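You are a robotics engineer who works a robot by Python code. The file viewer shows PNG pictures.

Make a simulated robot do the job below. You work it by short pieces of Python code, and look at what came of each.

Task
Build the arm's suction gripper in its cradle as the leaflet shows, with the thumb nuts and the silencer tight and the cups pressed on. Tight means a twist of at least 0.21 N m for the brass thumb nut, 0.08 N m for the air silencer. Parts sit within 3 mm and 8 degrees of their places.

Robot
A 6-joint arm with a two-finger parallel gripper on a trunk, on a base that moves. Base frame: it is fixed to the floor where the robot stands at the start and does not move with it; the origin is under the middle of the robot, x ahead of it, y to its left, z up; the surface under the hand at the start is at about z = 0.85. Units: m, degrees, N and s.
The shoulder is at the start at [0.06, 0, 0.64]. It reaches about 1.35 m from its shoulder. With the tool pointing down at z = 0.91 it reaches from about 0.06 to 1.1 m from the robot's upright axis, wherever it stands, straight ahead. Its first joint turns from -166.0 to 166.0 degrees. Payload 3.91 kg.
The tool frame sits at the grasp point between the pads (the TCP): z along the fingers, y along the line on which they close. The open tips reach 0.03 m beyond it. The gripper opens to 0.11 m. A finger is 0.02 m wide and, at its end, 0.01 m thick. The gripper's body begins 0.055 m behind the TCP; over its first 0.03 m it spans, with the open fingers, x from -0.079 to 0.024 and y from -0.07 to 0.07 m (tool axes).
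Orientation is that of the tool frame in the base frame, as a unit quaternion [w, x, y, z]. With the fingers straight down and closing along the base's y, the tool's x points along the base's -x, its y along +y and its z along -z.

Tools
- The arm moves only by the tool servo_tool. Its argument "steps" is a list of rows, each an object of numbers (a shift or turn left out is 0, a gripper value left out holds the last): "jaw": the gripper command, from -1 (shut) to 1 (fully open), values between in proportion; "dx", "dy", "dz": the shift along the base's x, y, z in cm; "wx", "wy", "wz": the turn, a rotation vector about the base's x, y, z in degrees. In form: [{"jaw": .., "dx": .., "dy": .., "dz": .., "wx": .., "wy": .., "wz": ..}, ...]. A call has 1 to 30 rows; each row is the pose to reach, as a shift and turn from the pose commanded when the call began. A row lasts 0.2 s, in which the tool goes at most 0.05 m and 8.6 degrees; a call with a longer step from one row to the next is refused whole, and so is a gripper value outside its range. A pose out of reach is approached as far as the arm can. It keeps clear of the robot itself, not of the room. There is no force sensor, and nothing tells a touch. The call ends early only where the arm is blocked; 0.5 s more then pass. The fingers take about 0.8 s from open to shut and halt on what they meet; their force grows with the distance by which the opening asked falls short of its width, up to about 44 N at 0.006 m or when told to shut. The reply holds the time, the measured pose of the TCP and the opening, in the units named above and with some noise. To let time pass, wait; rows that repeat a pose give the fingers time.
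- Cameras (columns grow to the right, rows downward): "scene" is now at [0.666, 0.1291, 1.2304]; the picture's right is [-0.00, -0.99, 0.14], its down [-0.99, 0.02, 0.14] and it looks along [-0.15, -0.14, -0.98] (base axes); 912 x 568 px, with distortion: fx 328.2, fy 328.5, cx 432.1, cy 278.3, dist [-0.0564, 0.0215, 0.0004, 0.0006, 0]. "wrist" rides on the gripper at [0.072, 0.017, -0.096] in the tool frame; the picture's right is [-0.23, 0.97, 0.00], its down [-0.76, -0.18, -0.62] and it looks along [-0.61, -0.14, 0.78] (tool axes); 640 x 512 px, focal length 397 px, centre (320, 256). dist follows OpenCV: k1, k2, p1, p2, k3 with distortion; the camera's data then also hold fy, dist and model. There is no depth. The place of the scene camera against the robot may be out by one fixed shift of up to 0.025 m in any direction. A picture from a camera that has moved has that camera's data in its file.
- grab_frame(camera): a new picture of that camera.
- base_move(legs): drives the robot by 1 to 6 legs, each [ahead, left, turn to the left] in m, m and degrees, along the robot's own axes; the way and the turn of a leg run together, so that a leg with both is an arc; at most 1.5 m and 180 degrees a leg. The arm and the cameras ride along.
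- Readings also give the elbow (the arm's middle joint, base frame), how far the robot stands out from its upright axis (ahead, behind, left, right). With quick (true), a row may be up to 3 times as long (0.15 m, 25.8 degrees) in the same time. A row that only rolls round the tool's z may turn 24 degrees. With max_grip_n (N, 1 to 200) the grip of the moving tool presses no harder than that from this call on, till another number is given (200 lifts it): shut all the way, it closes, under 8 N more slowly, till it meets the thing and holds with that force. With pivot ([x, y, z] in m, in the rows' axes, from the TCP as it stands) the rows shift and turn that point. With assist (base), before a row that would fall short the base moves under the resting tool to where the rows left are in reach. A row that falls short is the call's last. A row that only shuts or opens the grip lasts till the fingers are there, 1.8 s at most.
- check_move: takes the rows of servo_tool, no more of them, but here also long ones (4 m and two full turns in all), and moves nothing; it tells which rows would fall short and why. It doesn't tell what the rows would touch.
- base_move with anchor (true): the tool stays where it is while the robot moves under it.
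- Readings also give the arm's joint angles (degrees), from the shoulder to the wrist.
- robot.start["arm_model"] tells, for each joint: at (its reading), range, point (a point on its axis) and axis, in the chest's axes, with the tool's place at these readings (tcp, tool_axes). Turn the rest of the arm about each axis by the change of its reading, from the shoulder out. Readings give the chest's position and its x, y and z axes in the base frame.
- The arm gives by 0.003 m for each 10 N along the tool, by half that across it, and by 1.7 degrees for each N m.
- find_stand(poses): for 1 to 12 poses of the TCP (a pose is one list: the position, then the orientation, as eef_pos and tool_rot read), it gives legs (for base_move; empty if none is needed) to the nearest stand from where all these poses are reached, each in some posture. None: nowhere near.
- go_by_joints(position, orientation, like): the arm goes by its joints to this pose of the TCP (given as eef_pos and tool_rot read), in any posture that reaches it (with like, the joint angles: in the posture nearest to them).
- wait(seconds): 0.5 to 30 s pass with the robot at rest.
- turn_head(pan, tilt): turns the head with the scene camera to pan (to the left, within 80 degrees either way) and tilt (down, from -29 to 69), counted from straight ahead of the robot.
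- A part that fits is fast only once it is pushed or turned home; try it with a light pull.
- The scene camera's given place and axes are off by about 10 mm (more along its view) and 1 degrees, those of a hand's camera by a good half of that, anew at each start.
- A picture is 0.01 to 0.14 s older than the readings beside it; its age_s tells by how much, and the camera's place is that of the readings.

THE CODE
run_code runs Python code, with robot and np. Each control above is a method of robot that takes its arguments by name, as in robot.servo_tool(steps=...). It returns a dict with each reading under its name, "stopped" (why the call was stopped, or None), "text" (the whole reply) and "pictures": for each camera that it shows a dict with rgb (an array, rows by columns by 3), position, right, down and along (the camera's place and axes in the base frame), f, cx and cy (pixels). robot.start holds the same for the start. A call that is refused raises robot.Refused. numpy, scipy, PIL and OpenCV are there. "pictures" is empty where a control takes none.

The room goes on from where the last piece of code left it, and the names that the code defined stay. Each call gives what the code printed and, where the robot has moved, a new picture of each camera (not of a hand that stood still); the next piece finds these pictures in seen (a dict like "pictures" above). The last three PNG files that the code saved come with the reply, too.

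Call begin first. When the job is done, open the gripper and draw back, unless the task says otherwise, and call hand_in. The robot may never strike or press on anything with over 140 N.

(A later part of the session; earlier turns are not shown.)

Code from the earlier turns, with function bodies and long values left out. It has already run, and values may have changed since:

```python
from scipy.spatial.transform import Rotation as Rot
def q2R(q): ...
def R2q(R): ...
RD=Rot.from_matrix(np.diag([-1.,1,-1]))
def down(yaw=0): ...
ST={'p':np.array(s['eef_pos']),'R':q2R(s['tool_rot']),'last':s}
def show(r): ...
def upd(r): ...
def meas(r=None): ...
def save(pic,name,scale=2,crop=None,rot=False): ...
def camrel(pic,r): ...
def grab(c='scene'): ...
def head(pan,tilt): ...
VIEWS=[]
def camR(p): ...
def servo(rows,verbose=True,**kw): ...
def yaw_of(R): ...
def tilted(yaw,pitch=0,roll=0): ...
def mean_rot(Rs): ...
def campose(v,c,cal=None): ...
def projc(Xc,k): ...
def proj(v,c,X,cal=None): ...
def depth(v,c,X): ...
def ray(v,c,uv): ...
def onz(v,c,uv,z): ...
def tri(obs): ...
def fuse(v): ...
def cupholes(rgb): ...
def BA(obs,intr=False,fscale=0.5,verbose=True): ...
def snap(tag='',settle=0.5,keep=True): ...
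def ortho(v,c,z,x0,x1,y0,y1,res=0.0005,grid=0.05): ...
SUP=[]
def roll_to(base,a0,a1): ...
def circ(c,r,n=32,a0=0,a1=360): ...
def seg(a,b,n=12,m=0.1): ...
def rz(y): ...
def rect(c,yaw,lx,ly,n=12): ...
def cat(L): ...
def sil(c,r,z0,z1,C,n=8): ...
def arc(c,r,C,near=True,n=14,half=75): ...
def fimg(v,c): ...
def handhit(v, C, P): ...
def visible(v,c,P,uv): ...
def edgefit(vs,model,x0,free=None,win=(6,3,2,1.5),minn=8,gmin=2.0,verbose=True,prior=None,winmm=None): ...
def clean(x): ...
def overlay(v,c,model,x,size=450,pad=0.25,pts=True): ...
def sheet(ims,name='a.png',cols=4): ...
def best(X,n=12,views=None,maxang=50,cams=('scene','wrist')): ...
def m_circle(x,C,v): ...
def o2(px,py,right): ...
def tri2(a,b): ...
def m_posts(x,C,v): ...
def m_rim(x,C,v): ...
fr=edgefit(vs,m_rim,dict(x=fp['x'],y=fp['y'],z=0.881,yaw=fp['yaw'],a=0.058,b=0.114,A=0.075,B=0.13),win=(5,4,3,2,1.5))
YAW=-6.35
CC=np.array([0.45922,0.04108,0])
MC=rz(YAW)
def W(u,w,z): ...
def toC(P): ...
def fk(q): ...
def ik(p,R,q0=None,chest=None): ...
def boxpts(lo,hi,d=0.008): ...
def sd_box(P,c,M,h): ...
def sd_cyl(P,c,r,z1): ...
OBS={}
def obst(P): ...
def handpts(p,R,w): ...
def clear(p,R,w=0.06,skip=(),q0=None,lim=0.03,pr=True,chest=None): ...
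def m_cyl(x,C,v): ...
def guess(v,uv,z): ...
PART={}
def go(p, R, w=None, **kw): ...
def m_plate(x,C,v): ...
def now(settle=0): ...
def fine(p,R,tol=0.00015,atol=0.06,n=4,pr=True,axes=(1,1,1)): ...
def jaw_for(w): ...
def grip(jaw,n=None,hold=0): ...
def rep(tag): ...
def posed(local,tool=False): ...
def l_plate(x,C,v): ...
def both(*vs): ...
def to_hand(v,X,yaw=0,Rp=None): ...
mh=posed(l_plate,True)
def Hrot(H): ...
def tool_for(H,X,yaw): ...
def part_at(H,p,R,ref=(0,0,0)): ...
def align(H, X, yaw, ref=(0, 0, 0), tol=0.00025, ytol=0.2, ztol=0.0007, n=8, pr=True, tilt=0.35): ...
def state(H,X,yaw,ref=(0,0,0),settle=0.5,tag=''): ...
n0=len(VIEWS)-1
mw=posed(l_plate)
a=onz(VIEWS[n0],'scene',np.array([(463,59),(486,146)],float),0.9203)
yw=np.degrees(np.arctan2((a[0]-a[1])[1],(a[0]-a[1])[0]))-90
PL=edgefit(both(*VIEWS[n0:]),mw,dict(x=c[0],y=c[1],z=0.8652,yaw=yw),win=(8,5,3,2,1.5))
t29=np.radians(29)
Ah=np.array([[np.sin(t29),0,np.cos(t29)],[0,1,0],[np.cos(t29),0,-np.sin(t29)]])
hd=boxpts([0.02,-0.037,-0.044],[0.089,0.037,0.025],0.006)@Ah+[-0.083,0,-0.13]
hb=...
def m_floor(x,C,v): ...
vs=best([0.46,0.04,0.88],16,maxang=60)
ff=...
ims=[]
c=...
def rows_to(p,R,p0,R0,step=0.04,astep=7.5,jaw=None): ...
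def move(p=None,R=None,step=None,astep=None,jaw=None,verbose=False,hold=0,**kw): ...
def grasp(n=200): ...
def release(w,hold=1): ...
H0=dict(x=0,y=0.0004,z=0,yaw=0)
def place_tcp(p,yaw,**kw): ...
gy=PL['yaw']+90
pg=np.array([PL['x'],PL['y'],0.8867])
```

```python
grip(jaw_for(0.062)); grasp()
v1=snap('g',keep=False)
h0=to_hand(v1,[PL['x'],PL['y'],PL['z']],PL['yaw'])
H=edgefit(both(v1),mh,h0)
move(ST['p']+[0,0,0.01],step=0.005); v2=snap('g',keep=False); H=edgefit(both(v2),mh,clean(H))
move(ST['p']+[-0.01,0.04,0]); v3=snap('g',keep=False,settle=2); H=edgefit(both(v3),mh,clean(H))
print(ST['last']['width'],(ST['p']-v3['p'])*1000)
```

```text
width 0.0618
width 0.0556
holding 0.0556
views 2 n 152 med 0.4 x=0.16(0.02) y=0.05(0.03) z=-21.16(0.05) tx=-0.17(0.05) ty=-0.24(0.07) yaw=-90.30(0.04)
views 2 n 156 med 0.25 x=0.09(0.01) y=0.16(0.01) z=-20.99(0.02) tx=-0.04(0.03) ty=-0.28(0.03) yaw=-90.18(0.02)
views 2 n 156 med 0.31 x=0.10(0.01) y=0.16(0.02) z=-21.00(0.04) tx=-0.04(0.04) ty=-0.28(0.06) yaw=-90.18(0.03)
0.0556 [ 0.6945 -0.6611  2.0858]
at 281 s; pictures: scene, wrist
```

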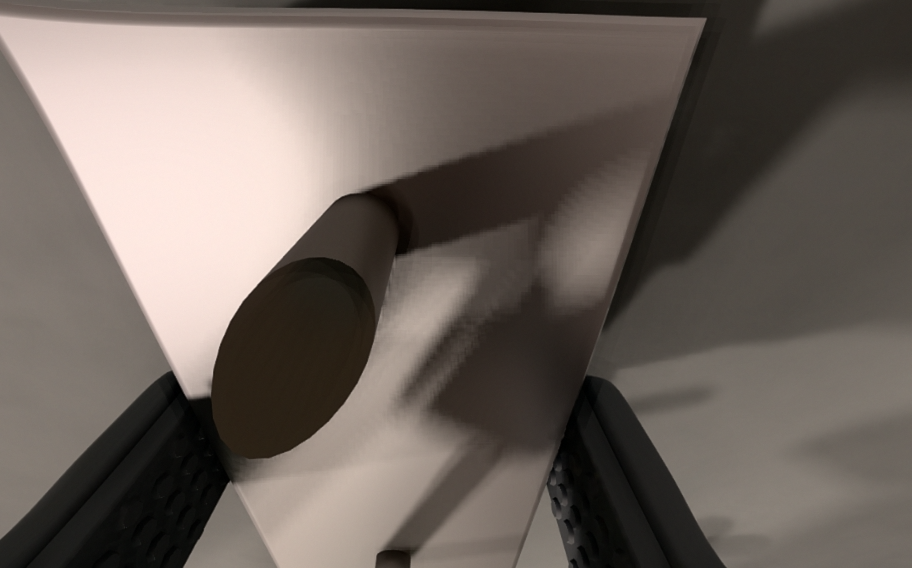

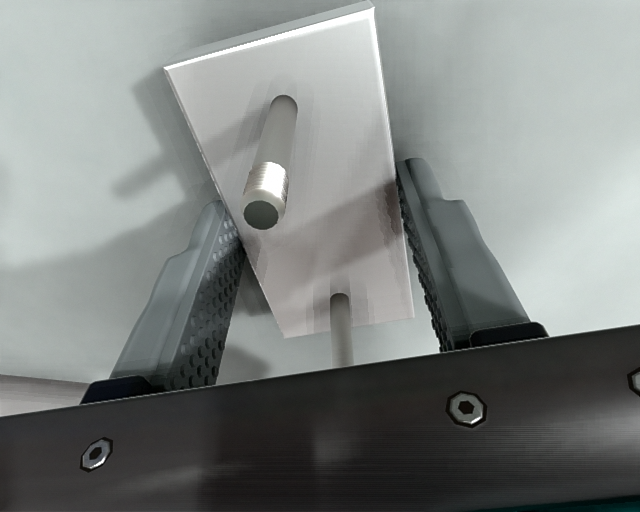

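```python
ST['held']=None
def set_held(H,P): ST['held']=RD.apply(Hrot(H).apply(P)+[H['x'],H['y'],H['z']])
def clear(p,R,w=0.06,skip=(),q0=None,lim=0.03,pr=True,chest=None):
    p=np.asarray(p,float); F,B=handpts(p,R,w); q,J,err=ik(p,R,q0,chest); out={}
    ln=lambda a,b:a+(b-a)*np.linspace(0,1,25)[:,None]
    A=np.vstack([ln(J[1],J[3]),ln(J[3],J[4]),ln(J[4],J[5]),ln(J[5],J[6])])
    L=[('fing',F,0),('body',B,0),('arm',A,0.06)]
    if ST['held'] is not None and ST['hold']: L.append(('part',R.apply(ST['held'])+p,0))
    for nm,P,rad in L:
        if nm=='arm': P=P[toC(P)[:,0]>-0.2]
        if len(P)==0: continue
        for k,d in obst(P).items():
            if k not in skip and nm+'-'+k not in skip and d.min()-rad<lim: out[nm+'-'+k]=round(float(d.min()-rad)*1000)
    if pr: print('clear',out,'q',q.round(0),'' if err<1e-3 else 'IKERR %.3f'%err)
    return out
H=clean(H); set_held(H,boxpts([-0.028,-0.056,-0.016],[0.028,0.056,0]))
go([0.725,-0.18,0.945],ST['R'])
go(W(0.2,-0.06,0.945),tilted(-60))
PY=YAW-180
p,R=tool_for(H,W(0.17,0,0.924),PY); go(p,R)
p,R=tool_for(H,W(0.0,0,0.92),PY); go(p,R)
p,R=tool_for(H,W(0.0,0,0.903),PY); go(p,R,step=0.008)
align(H,W(0,0,0.900),PY,ref=(0,0,-0.016))
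v=snap(keep=False); H2=edgefit(both(v),mh,H)
f=edgefit(both(v),m_rim,clean(fr),free=['x','y'],win=(3,2))
```

```text
align 4 err mm [ 0.05  0.03 -0.56] deg [ 0.21  0.22 -0.06] cmd-act [ 1.07 -0.12  0.43]
views 2 n 137 med 0.19 x=0.30(0.02) y=0.26(0.01) z=-20.78(0.03) tx=0.12(0.02) ty=-0.03(0.03) yaw=-90.23(0.02)
views 2 n 75 med 0.54 x=459.25(0.08) y=41.17(0.10)
at 298 s; pictures: scene, wrist
```

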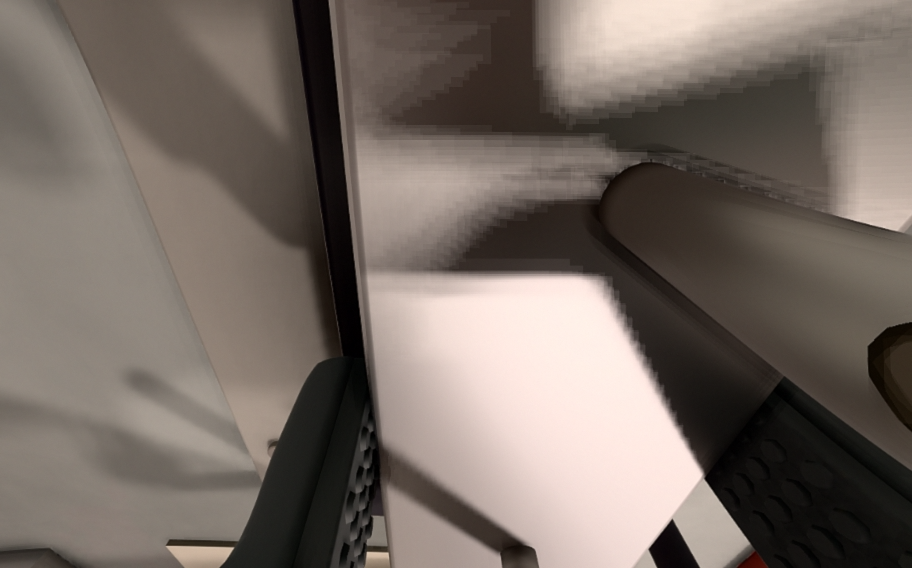

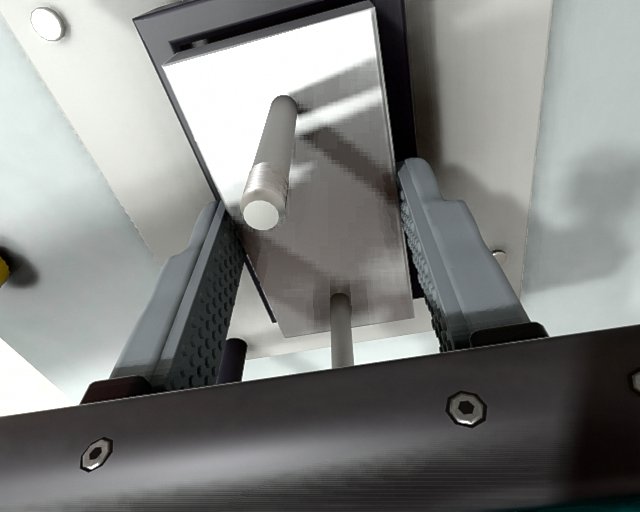

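```python
def descend(H,X,yaw,ref=(0,0,0),dz=0.0015,maxd=0.02,lag=0.002,corr=0.0,quiet=False):
    e,c0=state(H,X,yaw,ref,tag='start'); out=[]
    for i in range(int(round(maxd/dz))):
        d=np.array([0,0,-dz]); 
        if corr and np.hypot(*e[:2])>0.0004: d[:2]=-corr*e[:2]
        move(ST['p']+d)
        Rt=Rot.from_euler('z',yaw,degrees=True); a,Ra=now(0.5); Q,Rp=part_at(H,a,Ra,ref); e=Q-(np.array(X)+Rt.apply(ref)); l=-(ST['p']-a-c0)[2]
        out.append('(%.1f %.1f %.1f|%.1f)'%(*(e*1000),l*1000))
        if l>lag: break
    print(' '.join(out)); print('tilt',(Rp*Rt.inv()).as_rotvec(degrees=True).round(2),'w',ST['last']['width'])
    return e,l
H=clean(H2)
e,l=descend(H,W(0,0,0.891),PY,ref=(0,0,-0.016),maxd=0.015,lag=0.0025)
v=snap(keep=False); H2=edgefit(both(v),mh,H)
```

```text
start part-goal [ 0.19 -0.29  9.78] deg [-0.39 -0.44  0.01] cmd-act [ 0.97 -0.12  0.43] w 0.0556
(0.1 -0.2 7.9|-0.4) (-0.0 0.0 5.9|-0.9) (-0.1 -0.1 4.7|-0.6) (-0.3 -0.0 3.1|-0.6) (-0.2 -0.1 2.5|0.2) (-0.2 -0.1 1.0|0.2) (-0.2 -0.1 0.8|1.5) (-0.2 -0.0 0.8|3.0)
tilt [-0.18  0.05 -0.09] w 0.0556
views 2 n 138 med 0.24 x=0.31(0.02) y=0.28(0.02) z=-20.82(0.04) tx=0.02(0.03) ty=-0.01(0.04) yaw=-90.25(0.03)
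at 307 s; pictures: scene, wrist
```

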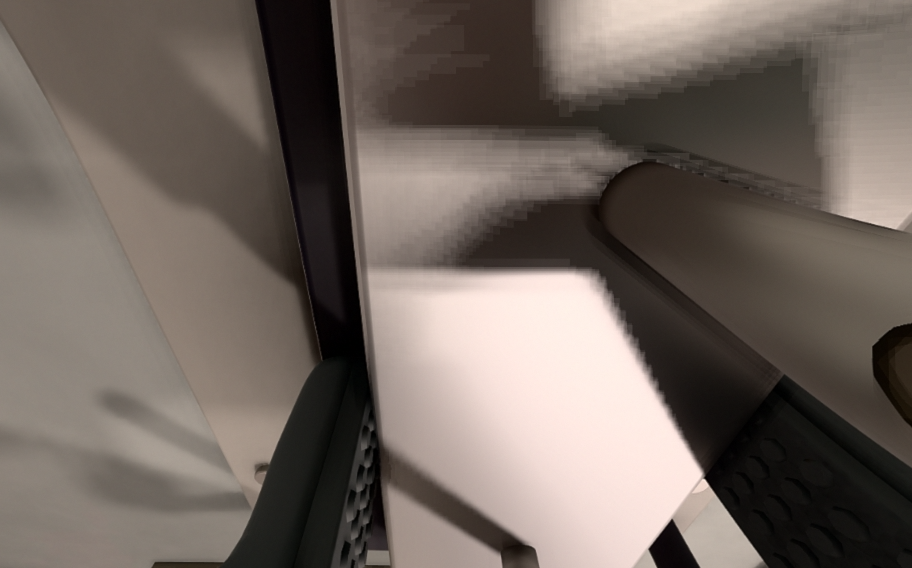

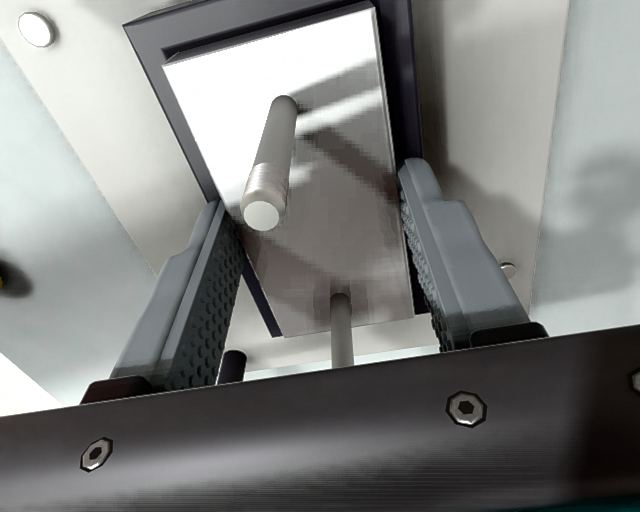

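```python
move(ST['p']+[0,0,0.002]); release(0.075)
go(ST['p']+[0,0,0.085],ST['R']); a1=snap('pl',keep=False)
go(W(0,-0.02,1.0),tilted(-50)); a2=snap('pl',keep=False)
go(W(0,-0.02,1.0),tilted(YAW)); a3=snap('pl',keep=False)
PLc=edgefit(both(a1,a2,a3),mw,dict(x=CC[0],y=CC[1],z=0.8915,yaw=YAW,tx=0,ty=0)); print(toC([PLc['x'],PLc['y'],PLc['z']])*1000)
OBS['asm']=lambda P:np.minimum(sd_box(P,W(0,0,0.87),MC,np.array([0.038,0.066,0.022])),np.minimum(sd_cyl(P,W(0,0.038,0),0.004,0.947),sd_cyl(P,W(0,-0.038,0),0.004,0.947)))
n0=len(VIEWS)
go([0.56,-0.36,0.99],tilted(-20),jaw=1); snap('blk')
go([0.60,-0.435,0.96],tilted(-20)); v=snap('blk')
```

```text
width 0.0755
views 6 n 687 med 0.33 x=459.02(0.03) y=40.84(0.03) z=891.47(0.06) yaw=-6.22(0.03) tx=-0.12(0.04) ty=-0.09(0.05)
[ -0.1686  -0.2631 891.4741]
at 321 s; pictures: scene, wrist
```

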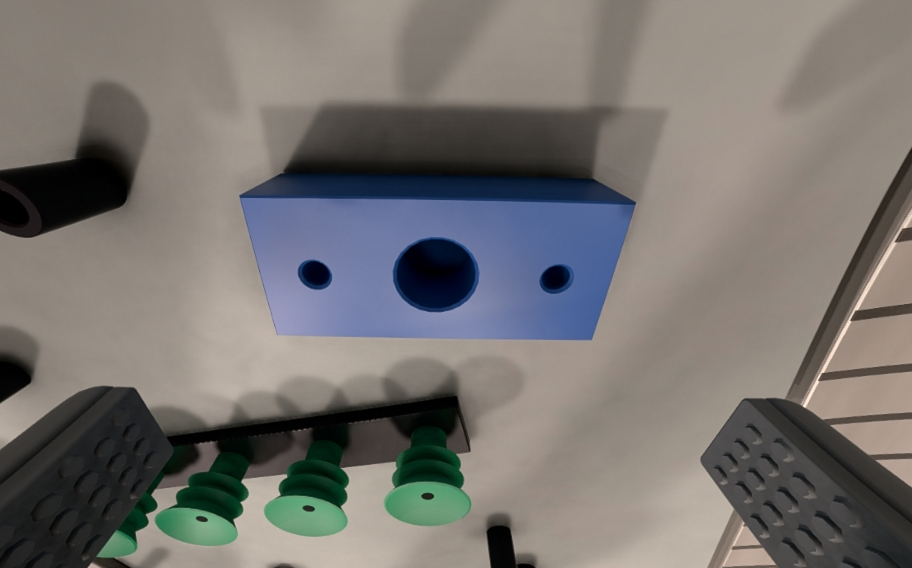

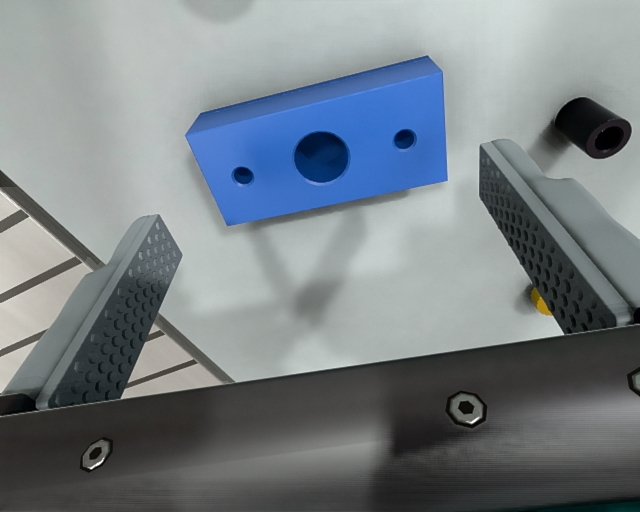

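```python
cs=[tri([(v,'scene',u1),(v,'wrist',u2)]) for u1,u2 in [((240,197),(447,181)),((636,203),(228,226)),((592,340),(186,135)),((277,335),(442,71))]]
print(cs); c=np.mean([q[0] for q in cs],0); d=cs[0][0]-cs[1][0]; yw=np.degrees(np.arctan2(d[1],d[0]))-90
def l_block(x,C,v):
    g=lambda k:x.get(k,BL.get(k))
    return cat([rect([0,0,0],0,g('a'),g('b'),14),circ([0,0,0],g('R'),24),circ([0,g('d'),0],g('r'),12),circ([0,-g('d'),0],g('r'),12)])
BL=dict(a=0.05,b=0.11,R=0.0135,r=0.005,d=0.038)
mbw=posed(l_block); mbh=posed(l_block,True)
B=edgefit(both(*VIEWS[n0:]),mbw,dict(x=c[0],y=c[1],z=c[2],yaw=yw,**BL),win=(6,4,3,2,1.5))
BL={k:B[k] for k in BL}
sheet([overlay(u,c_,mbw,B,600,0.1) for u,c_ in both(v)],cols=2)
for gy in (B['yaw']-90,B['yaw']+90): clear([B['x'],B['y'],0.89],tilted(gy),0.07,skip=['block'])
```

```text
[(array([ 0.6476, -0.3926,  0.8801]), array([0.0003, 0.0003])), (array([ 0.6097, -0.4965,  0.8802]), array([0.0003, 0.0003])), (array([ 0.5631, -0.4797,  0.8798]), array([0.0004, 0.0004])), (array([ 0.6011, -0.3751,  0.8794]), array([0.0001, 0.0001]))]
views 4 n 388 med 0.19 x=605.36(0.01) y=-436.05(0.02) z=879.11(0.03) yaw=-20.18(0.03) a=50.02(0.04) b=112.24(0.05) R=12.30(0.02) r=4.31(0.02) d=37.92(0.03)
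clear {'fing-table': 10} q [39. 11.  0. 96. -0. 73. 72.] 
clear {'fing-table': 10} q [  39.   11.    0.   96.   -0.   73. -108.]
at 321 s; pictures: a.png
```

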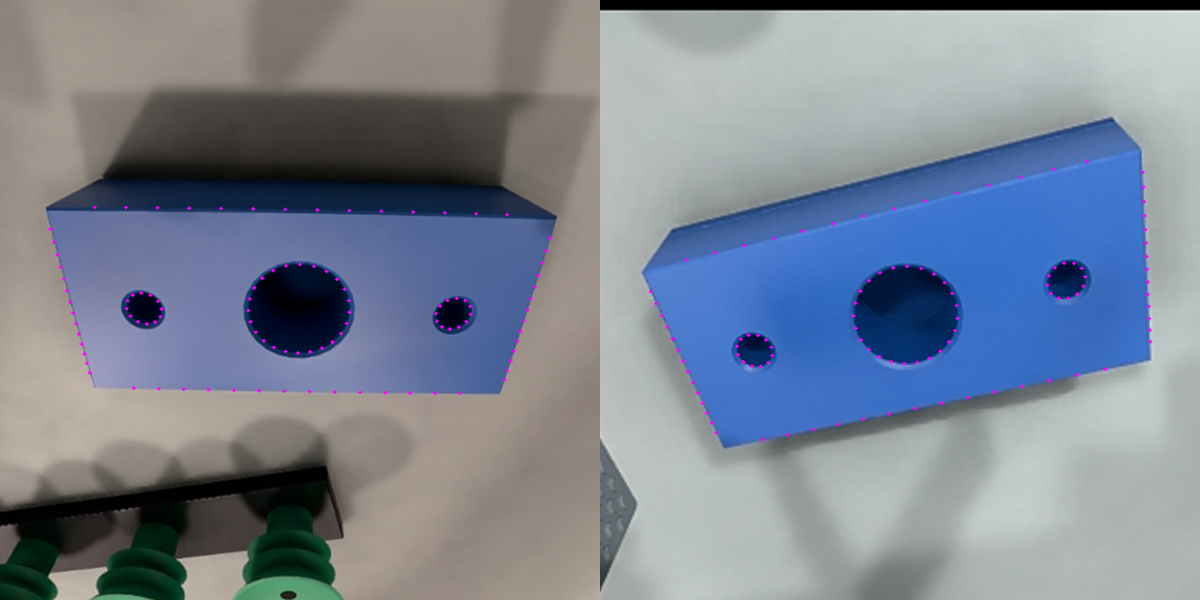

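```python
def l_block(x,C,v):
    g=lambda k:x.get(k,BL.get(k))
    return cat([rect([0,0,0],0,g('a'),g('b'),14),circ([0,0,-0.001],g('R'),24),circ([0,g('d'),-0.001],g('r'),12),circ([0,-g('d'),-0.001],g('r'),12)])
mbw=posed(l_block); mbh=posed(l_block,True)
B=edgefit(both(*VIEWS[n0:]),mbw,clean(B),win=(3,2,1.5)); BL={k:B[k] for k in BL}
def approach(pg,gy,w,above=0.06,skip=(),near=0.012):
    pg=np.array(pg,float)
    go(pg+[0,0,above],tilted(gy),jaw=jaw_for(w),skip=skip,w=max(w,ST['last']['width']))
    go(pg+[0,0,near],tilted(gy),step=0.015,skip=skip+('fing-table',)); place_tcp(pg+[0,0,near],gy)
    move(ST['p']-[0,0,near],step=0.006); place_tcp(pg,gy,n=2)
gy=B['yaw']-90; pg=[B['x'],B['y'],0.8915]
approach(pg,gy,0.07,above=0.07,skip=('block',))
grip(jaw_for(0.056)); grasp(); OBS.pop('block')
v1=snap('g',keep=False); H=edgefit(both(v1),mbh,to_hand(v1,[B['x'],B['y'],B['z']],B['yaw']))
move(ST['p']+[0,0,0.012],step=0.006); v2=snap('g',keep=False,settle=1); H=clean(edgefit(both(v2),mbh,clean(H)))
```

```text
views 4 n 390 med 0.22 x=605.34(0.02) y=-436.06(0.02) z=879.63(0.04) yaw=-20.20(0.03) a=49.96(0.05) b=111.69(0.06) R=12.34(0.03) r=4.34(0.02) d=38.05(0.04)
align 2 err mm [-0.45  0.09 -0.3 ] deg [-0.08  0.07  0.18] cmd-act [0.39 0.04 1.29]
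align 2 err mm [0.65 0.19 0.  ] deg [-0.08  0.07  0.18] cmd-act [ 1.59 -0.14  1.39]
width 0.0554
width 0.0496
holding 0.0496
views 2 n 160 med 0.37 x=-0.11(0.04) y=0.13(0.03) z=-11.16(0.03) tx=0.49(0.06) ty=-0.71(0.10) yaw=90.02(0.04)
views 2 n 159 med 0.31 x=-0.12(0.02) y=0.15(0.02) z=-11.19(0.02) tx=0.47(0.05) ty=0.04(0.12) yaw=90.07(0.03)
at 336 s; pictures: scene, wrist
```

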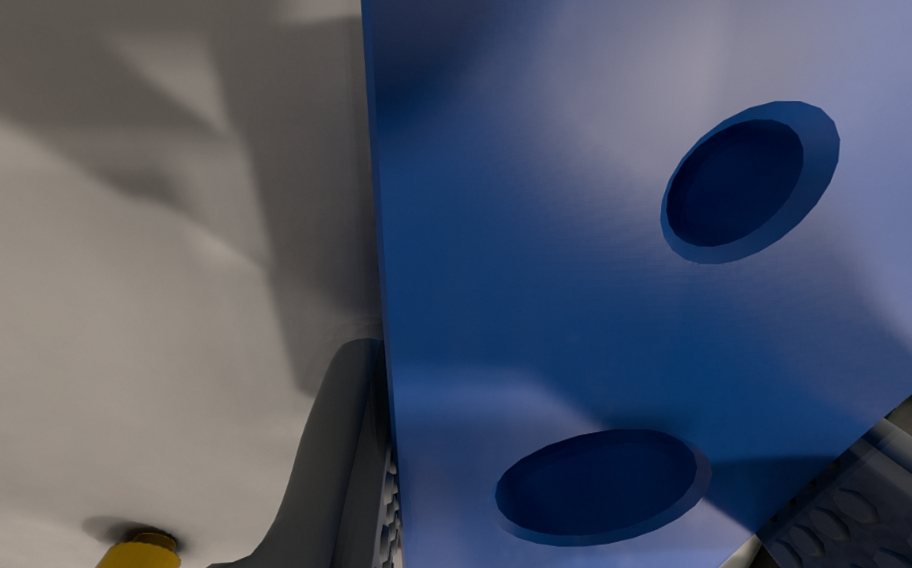

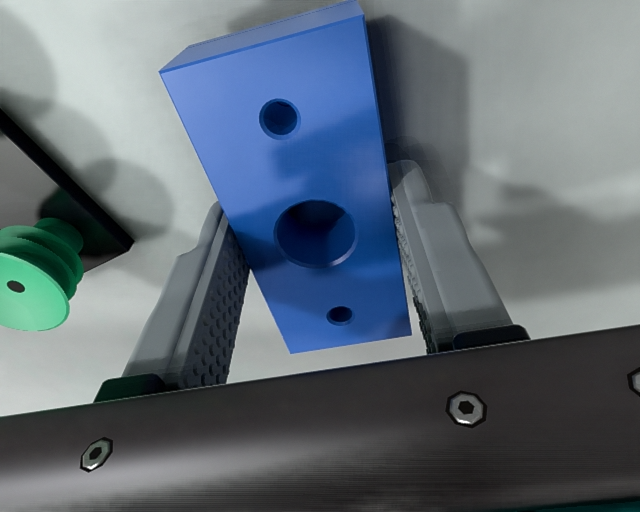

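```python
h0=to_hand(v1,[B['x'],B['y'],B['z']],B['yaw']); print({k:round(float(q),4) for k,q in h0.items()})
H.update(tx=h0['tx'],ty=h0['ty']); H=clean(edgefit([(v2,'wrist')],mbh,H,free=['x','y','yaw'],win=(3,2,1.5)))
set_held(H,boxpts([-0.025,-0.056,-0.03],[0.025,0.056,0]))
AX=np.array([PLc['x'],PLc['y'],0]); AY=PLc['yaw']
def A_(u,w,z): return AX+rz(AY)@np.array([u,w,z])
go([0.605,-0.436,0.97],ST['R'],skip=('part-table',))
p,R=tool_for(H,A_(0.05,-0.22,0.995),AY); go(p,R)
p,R=tool_for(H,A_(0,0,0.992),AY); go(p,R)
p,R=tool_for(H,A_(0,0,0.983),AY); go(p,R,step=0.005)
align(H,A_(0,0,0.9795),AY,ref=(0,0,-0.03),ytol=0.15)
v=snap(keep=False); H2=edgefit([(v,'wrist')],mbh,H,free=['x','y','yaw'],win=(3,2,1.5))
```

```text
{'x': -0.0002, 'y': -0.0001, 'z': -0.0114, 'tx': 0.3527, 'ty': -0.0785, 'yaw': 90.1525}
views 1 n 107 med 0.31 x=-0.09(0.03) y=0.21(0.04) yaw=90.15(0.08)
min clear {'part-asm': 15}
min clear {'part-asm': 6}
align 8 err mm [ 0.03 -0.22 -0.22] deg [ 0.21  0.12 -0.18] cmd-act [ 0.9  -0.31  1.21]
views 1 n 107 med 0.33 x=-0.07(0.05) y=0.20(0.04) yaw=90.04(0.09)
at 355 s; pictures: scene, wrist
```

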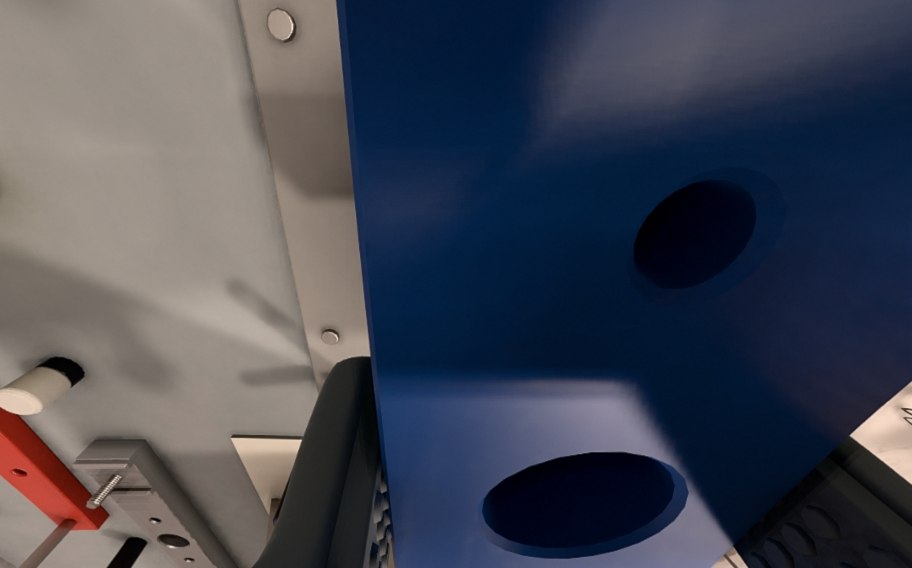

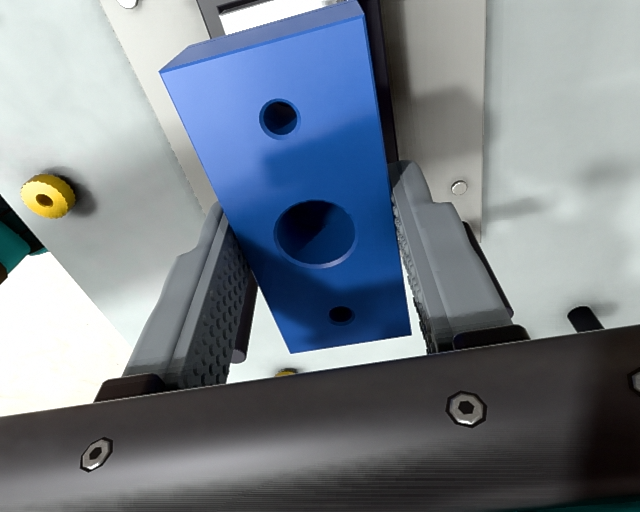

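```python
e,l=descend(H,A_(0,0,0.9217),AY,ref=(0,0,-0.03),dz=0.0015,maxd=0.009,lag=0.002)
if l<0.002: e,l=descend(H,A_(0,0,0.9217),AY,ref=(0,0,-0.03),dz=0.003,maxd=0.057,lag=0.0025,corr=0.5)
```

```text
start part-goal [-0.03  0.11 58.01] deg [-0.21 -0.12  0.18] cmd-act [ 0.9  -0.21  1.22] w 0.0496
(-0.1 -0.3 56.5|0.0) (-0.1 -0.2 55.3|0.3) (-0.2 0.0 53.8|0.3) (-0.2 0.2 52.3|0.3) (-0.2 0.4 50.8|0.3) (-0.3 0.3 49.3|0.3)
tilt [-0.21 -0.12  0.18] w 0.0496
start part-goal [-0.33  0.31 49.31] deg [-0.21 -0.12  0.18] cmd-act [ 1.2  -0.41  0.92] w 0.0496
(0.5 -0.4 46.2|-0.1) (0.5 -0.3 43.1|-0.2) (-0.5 -0.0 39.9|-0.4) (0.5 0.0 37.7|0.4) (0.5 0.2 34.6|0.3) (0.4 0.4 31.4|0.1) (-0.4 -0.3 28.6|0.2) (-0.4 0.0 25.1|-0.2) (-0.4 0.1 21.9|-0.4) (-0.4 -0.5 18.7|-0.7) (-0.4 -0.3 16.5|0.2) (0.5 -0.2 13.3|-0.0) (0.4 -0.1 10.2|-0.1) (0.4 0.1 7.0|-0.3) (0.3 0.3 4.6|0.3) (0.1 -0.3 1.0|-0.3) (-0.2 0.1 0.2|1.9) (-0.3 -0.0 0.2|4.8)
tilt [-0.01 -0.01  0.16] w 0.0496
at 381 s; pictures: scene, wrist
```

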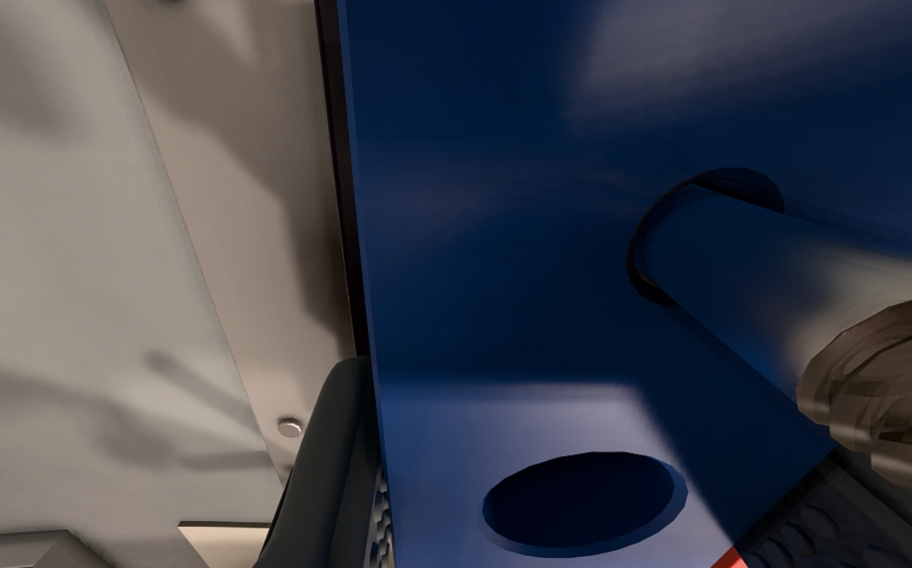

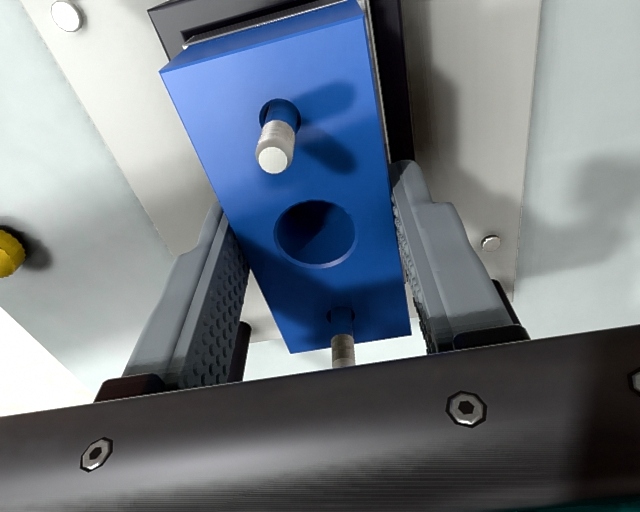

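```python
move(ST['p']+[0,0,0.004]); release(0.07)
go(ST['p']+[0,0,0.075],ST['R'],skip=('asm',)); a1=snap('pl',keep=False)
go(W(0,-0.01,1.0),tilted(-50)); a2=snap('pl',keep=False)
go(W(0,0.0,1.0),tilted(YAW)); a3=snap('pl',keep=False)
Bc=edgefit(both(a1,a2,a3),mbw,dict(x=CC[0],y=CC[1],z=0.9217,yaw=YAW,tx=0,ty=0)); print(toC([Bc['x'],Bc['y'],Bc['z']])*1000)
def asm_obs(boxes,cyls):
    OBS['asm']=lambda P:np.min([sd_box(P,W(u,w,(z0+z1)/2),MC,np.array([a/2,b/2,(z1-z0)/2])) for u,w,a,b,z0,z1 in boxes]+[sd_cyl(P,W(u,w,0),r,z) for u,w,r,z in cyls],0)
ABOX=[(0,0,0.076,0.132,0.85,0.881),(0,0,0.056,0.112,0.85,0.922)]; ACYL=[(0,0.038,0.004,0.947),(0,-0.038,0.004,0.947)]
asm_obs(ABOX,ACYL)
def look(k,yaw=0,h=0.075,back=0.0,model=None,free=None,yaw2=None):
    f=clean(PART[k]); X=np.array([f['x'],f['y'],f['z']])
    go(X+[0,0,h+0.03]+rz(yaw)@[-0.02,0,0],tilted(yaw if yaw2 is None else yaw2)); a=snap(k,keep=False)
    go(X+[0,0,h-0.015],tilted(yaw)); b=snap(k,keep=False)
    f=edgefit(both(a,b),model or m_cyl,f,free=free or (['x','y','z','r']+(['ri'] if f['ri'] else [])),win=(8,5,3,2,1.5)); PART[k]=f
    return f,a,b
go([0.4,-0.25,1.0],tilted(YAW))
f,a,b=look('filt',YAW)
sheet([overlay(u,c_,m_cyl,f,400,0.3) for u,c_ in both(a,b)])
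```

```text
width 0.0693
views 6 n 596 med 0.31 x=458.71(0.02) y=40.38(0.03) z=921.48(0.04) yaw=-6.04(0.04) tx=0.02(0.06) ty=-0.19(0.13)
[ -0.4242  -0.7541 921.4838]
views 4 n 164 med 0.28 x=283.60(0.05) y=-406.61(0.03) z=882.51(0.09) r=11.88(0.03)
at 396 s; pictures: scene, wrist, a.png
```

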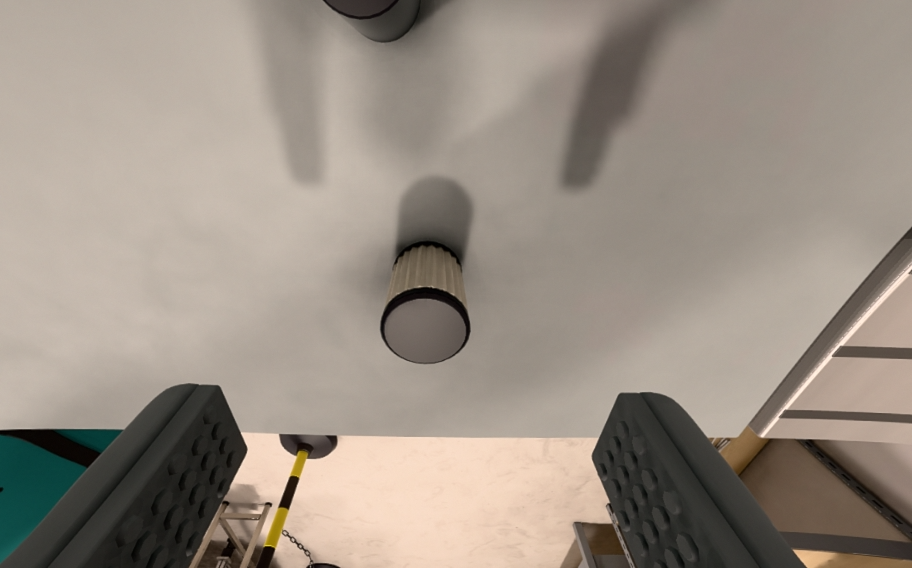

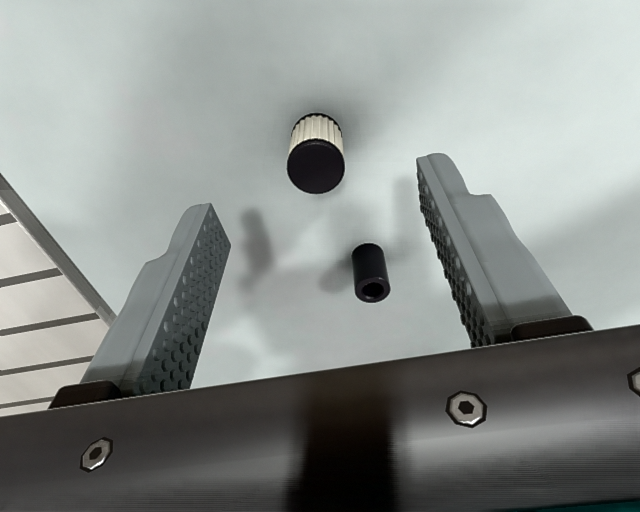

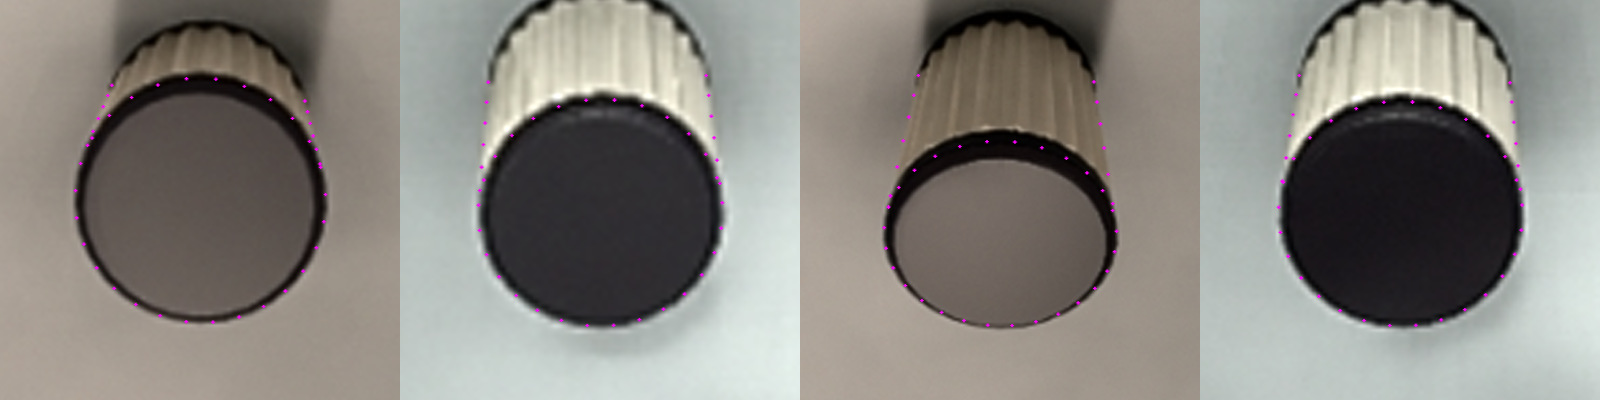

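```python
H0['y']=0.0002
def l_filt(x,C,v):
    return cat([circ([0,0,0],x.get('rt',0.011),28),arc([0,0,-0.003],0.012,C,True),arc([0,0,-0.034],0.012,C,True,half=60),sil([0,0],0.0117,-0.032,-0.004,C,6)])
f=edgefit(both(a,b),posed(l_filt),dict(x=f['x'],y=f['y'],z=0.884,yaw=0,rt=0.011),free=['x','y','z','rt'],win=(3,2,1.5))
pg=[f['x'],f['y'],f['z']-0.012+0.0295]
approach(pg,YAW,0.042,above=0.045,skip=('filt',))
grip(jaw_for(0.03)); grasp(20); OBS.pop('filt')
mfh=posed(l_filt,True)
v1=snap('g',keep=False); h0=to_hand(v1,[f['x'],f['y'],f['z']],YAW); h0['rt']=f['rt']; print({k:round(float(q),4) for k,q in h0.items()})
move(ST['p']+[0,0,0.015],step=0.006); v2=snap('g',keep=False,settle=1)
h0['y']=0.0002
H=clean(edgefit(both(v2),mfh,h0,free=['x','y','z'],win=(5,3,2)))
sheet([overlay(u,c_,mfh,H,500,0.3) for u,c_ in both(v2)],cols=2)
```

```text
views 4 n 276 med 0.44 x=283.61(0.05) y=-406.57(0.06) z=884.70(0.14) rt=10.96(0.06)
align 2 err mm [-0.08  0.21 -0.05] deg [ 0.15 -0.19  0.13] cmd-act [-0.37  0.07  1.29]
align 0 err mm [ 0.12  0.31 -0.25] deg [ 0.15 -0.19  0.13] cmd-act [-0.17  0.17  1.09]
width 0.0294
width 0.0228
holding 0.0228
{'x': 0.0004, 'y': 0.0005, 'z': -0.0179, 'tx': -0.0141, 'ty': 0.0818, 'yaw': 0.1475, 'rt': 0.011}
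views 2 n 122 med 0.46 x=0.57(0.06) y=0.11(0.04) z=-18.09(0.04)
at 407 s; pictures: scene, wrist, a.png
```

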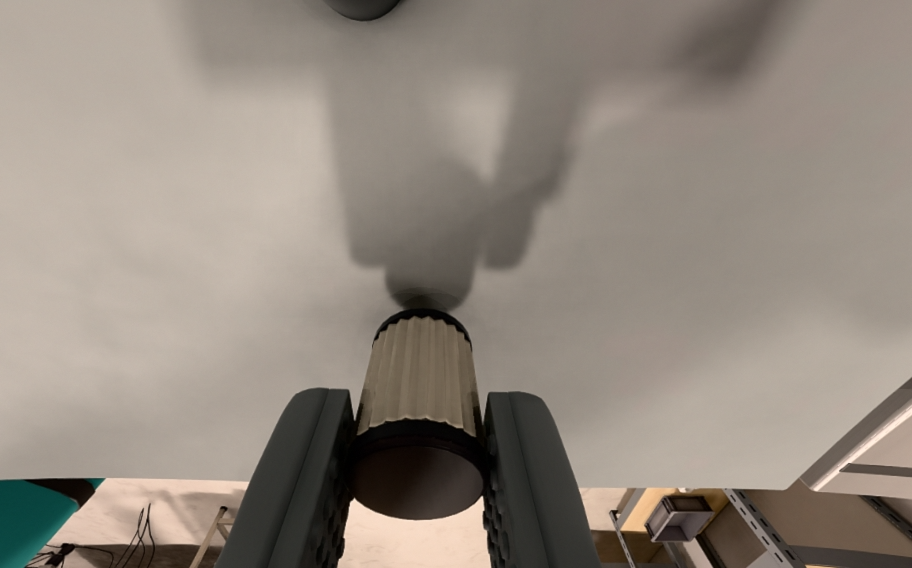

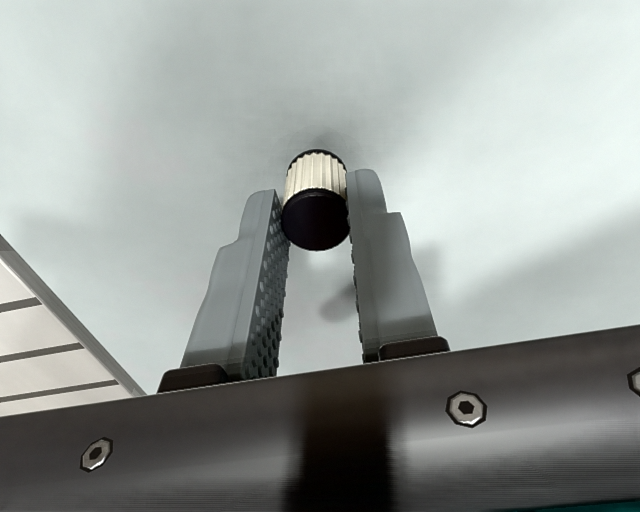

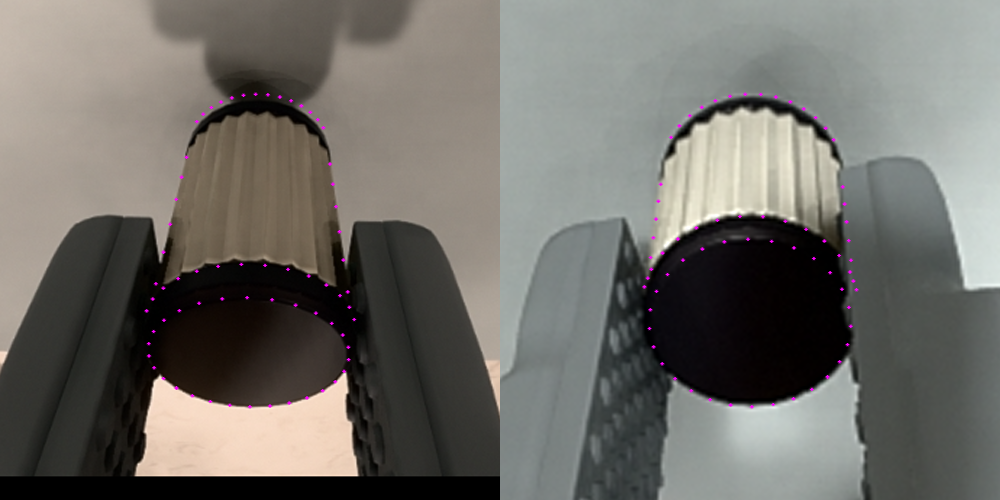

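```python
def cylpts(r,z0,z1): return np.vstack([circ([0,0,z],r,16)[0] for z in np.linspace(z0,z1,5)])
H['x']=0.0005; set_held(H,cylpts(0.012,-0.034,0))
X=np.array([Bc['x']+0.0001,Bc['y']+0.0002,0.9217+0.034])
go(ST['p']+[0,0,0.09],ST['R'])
p,R=tool_for(H,X+[0,0,0.04],YAW); go(p,R)
p,R=tool_for(H,X+[0,0,0.006],YAW); go(p,R,step=0.012)
align(H,X+[0,0,0.002],YAW,ref=(0,0,-0.034),ytol=2)
v=snap(keep=False); edgefit(both(v),mfh,H,free=['x','y','z'],win=(3,2)); edgefit(both(v),mbw,clean(Bc),free=['x','y'],win=(3,2))
e,l=descend(H,X,YAW,ref=(0,0,-0.034),dz=0.0015,maxd=0.006,lag=0.002)
if l<0.002: e,l=descend(H,X,YAW,ref=(0,0,-0.034),dz=0.0028,maxd=0.017,lag=0.002)
```

```text
min clear {'part-asm': 14}
min clear {'fing-asm': 12, 'part-asm': 6}
align 1 err mm [-0.11  0.23 -0.06] deg [ 0.06 -0.    0.  ] cmd-act [-0.32  0.61  0.87]
views 2 n 125 med 0.43 x=0.63(0.05) y=0.11(0.05) z=-18.12(0.04)
views 2 n 182 med 0.4 x=458.71(0.05) y=40.43(0.04)
start part-goal [ 0.21 -0.23  2.06] deg [-0.06 -0.    0.  ] cmd-act [-0.42  0.61  0.87] w 0.0228
(-0.9 -0.0 0.1|-0.5) (-0.9 0.2 -0.9|0.0) (-0.6 0.0 -1.6|0.8) (-0.5 0.0 -4.8|-0.9)
tilt [-0.1  -0.09 -0.  ] w 0.0228
start part-goal [-0.51  0.02 -4.7 ] deg [-0.1  -0.08 -0.  ] cmd-act [0.37 0.32 1.64] w 0.0228
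(-0.4 0.1 -6.7|0.8) (-0.5 0.1 -9.7|0.6) (-0.7 -0.3 -12.7|0.4) (-0.7 -0.1 -15.7|0.2) (0.1 0.1 -18.0|0.7) (0.0 0.2 -21.1|0.4)
tilt [-0.07  0.01  0.  ] w 0.0228
at 430 s; pictures: scene, wrist
```

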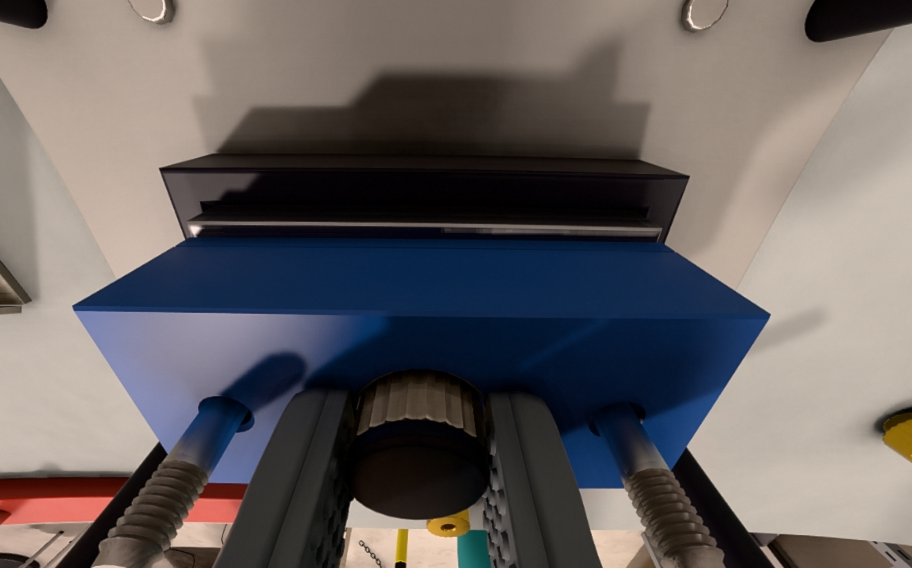

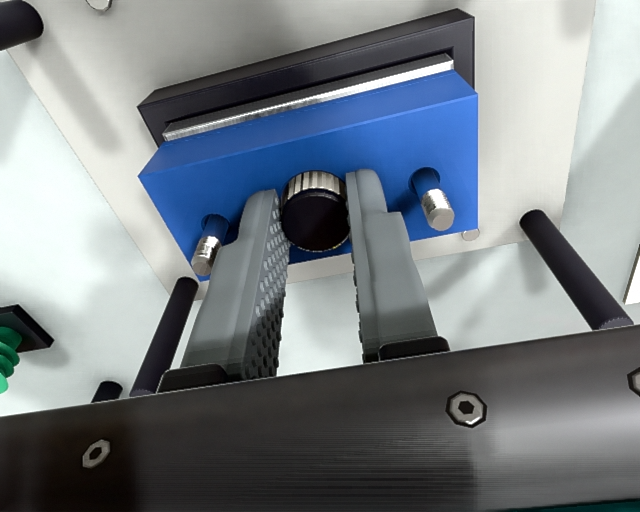

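```python
release(0.029,hold=2)
move(ST['p']+[0,0,0.035],step=0.012); a1=snap('pl',keep=False)
def m_top(x,C,v): return cat([circ([x['x'],x['y'],x['z']],0.011,28),arc([x['x'],x['y'],x['z']-0.003],0.012,C,True)])
q,_=tri([(a1,'scene',proj(a1,'scene',[X[0],X[1],0.93])),(a1,'wrist',proj(a1,'wrist',[X[0],X[1],0.93]))])
for z0 in (0.9265,0.929,0.932): ft=edgefit(both(a1),m_top,dict(x=X[0],y=X[1],z=z0),win=(8,5,3,2))
sheet([overlay(u,c_,m_top,ft,500,0.5) for u,c_ in both(a1)],cols=2)
grip(-1,200)
Ht=dict(x=0,y=0.0002,z=-0.0298,yaw=0)
p,R=tool_for(Ht,[X[0],X[1],0.936],YAW); move(p+[0,0,0.001],R,step=0.01)
e,l=descend(Ht,[X[0],X[1],0.9217],YAW,dz=0.0015,maxd=0.018,lag=0.003)
move(ST['p']+[0,0,0.04],step=0.012)
```

```text
width 0.0286
views 2 n 83 med 0.26 x=460.04(0.04) y=40.46(0.05) z=929.29(0.06)
views 2 n 83 med 0.31 x=460.05(0.05) y=40.46(0.06) z=929.29(0.08)
views 2 n 86 med 0.31 x=458.83(0.05) y=40.74(0.06) z=932.07(0.08)
width 0.0
start part-goal [ 0.07 -0.09 13.94] deg [-0.07  0.03 -0.14] cmd-act [-0.09  0.05  1.36] w 0.0
(-0.1 -1.0 12.9|0.5) (-0.2 -0.8 10.9|0.0) (-0.3 -0.7 10.4|1.0) (-0.3 -0.6 10.4|2.5) (-0.3 -0.6 10.3|3.8)
tilt [-0.09 -0.03 -0.14] w 0.0
at 441 s; pictures: scene, wrist, a.png
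```

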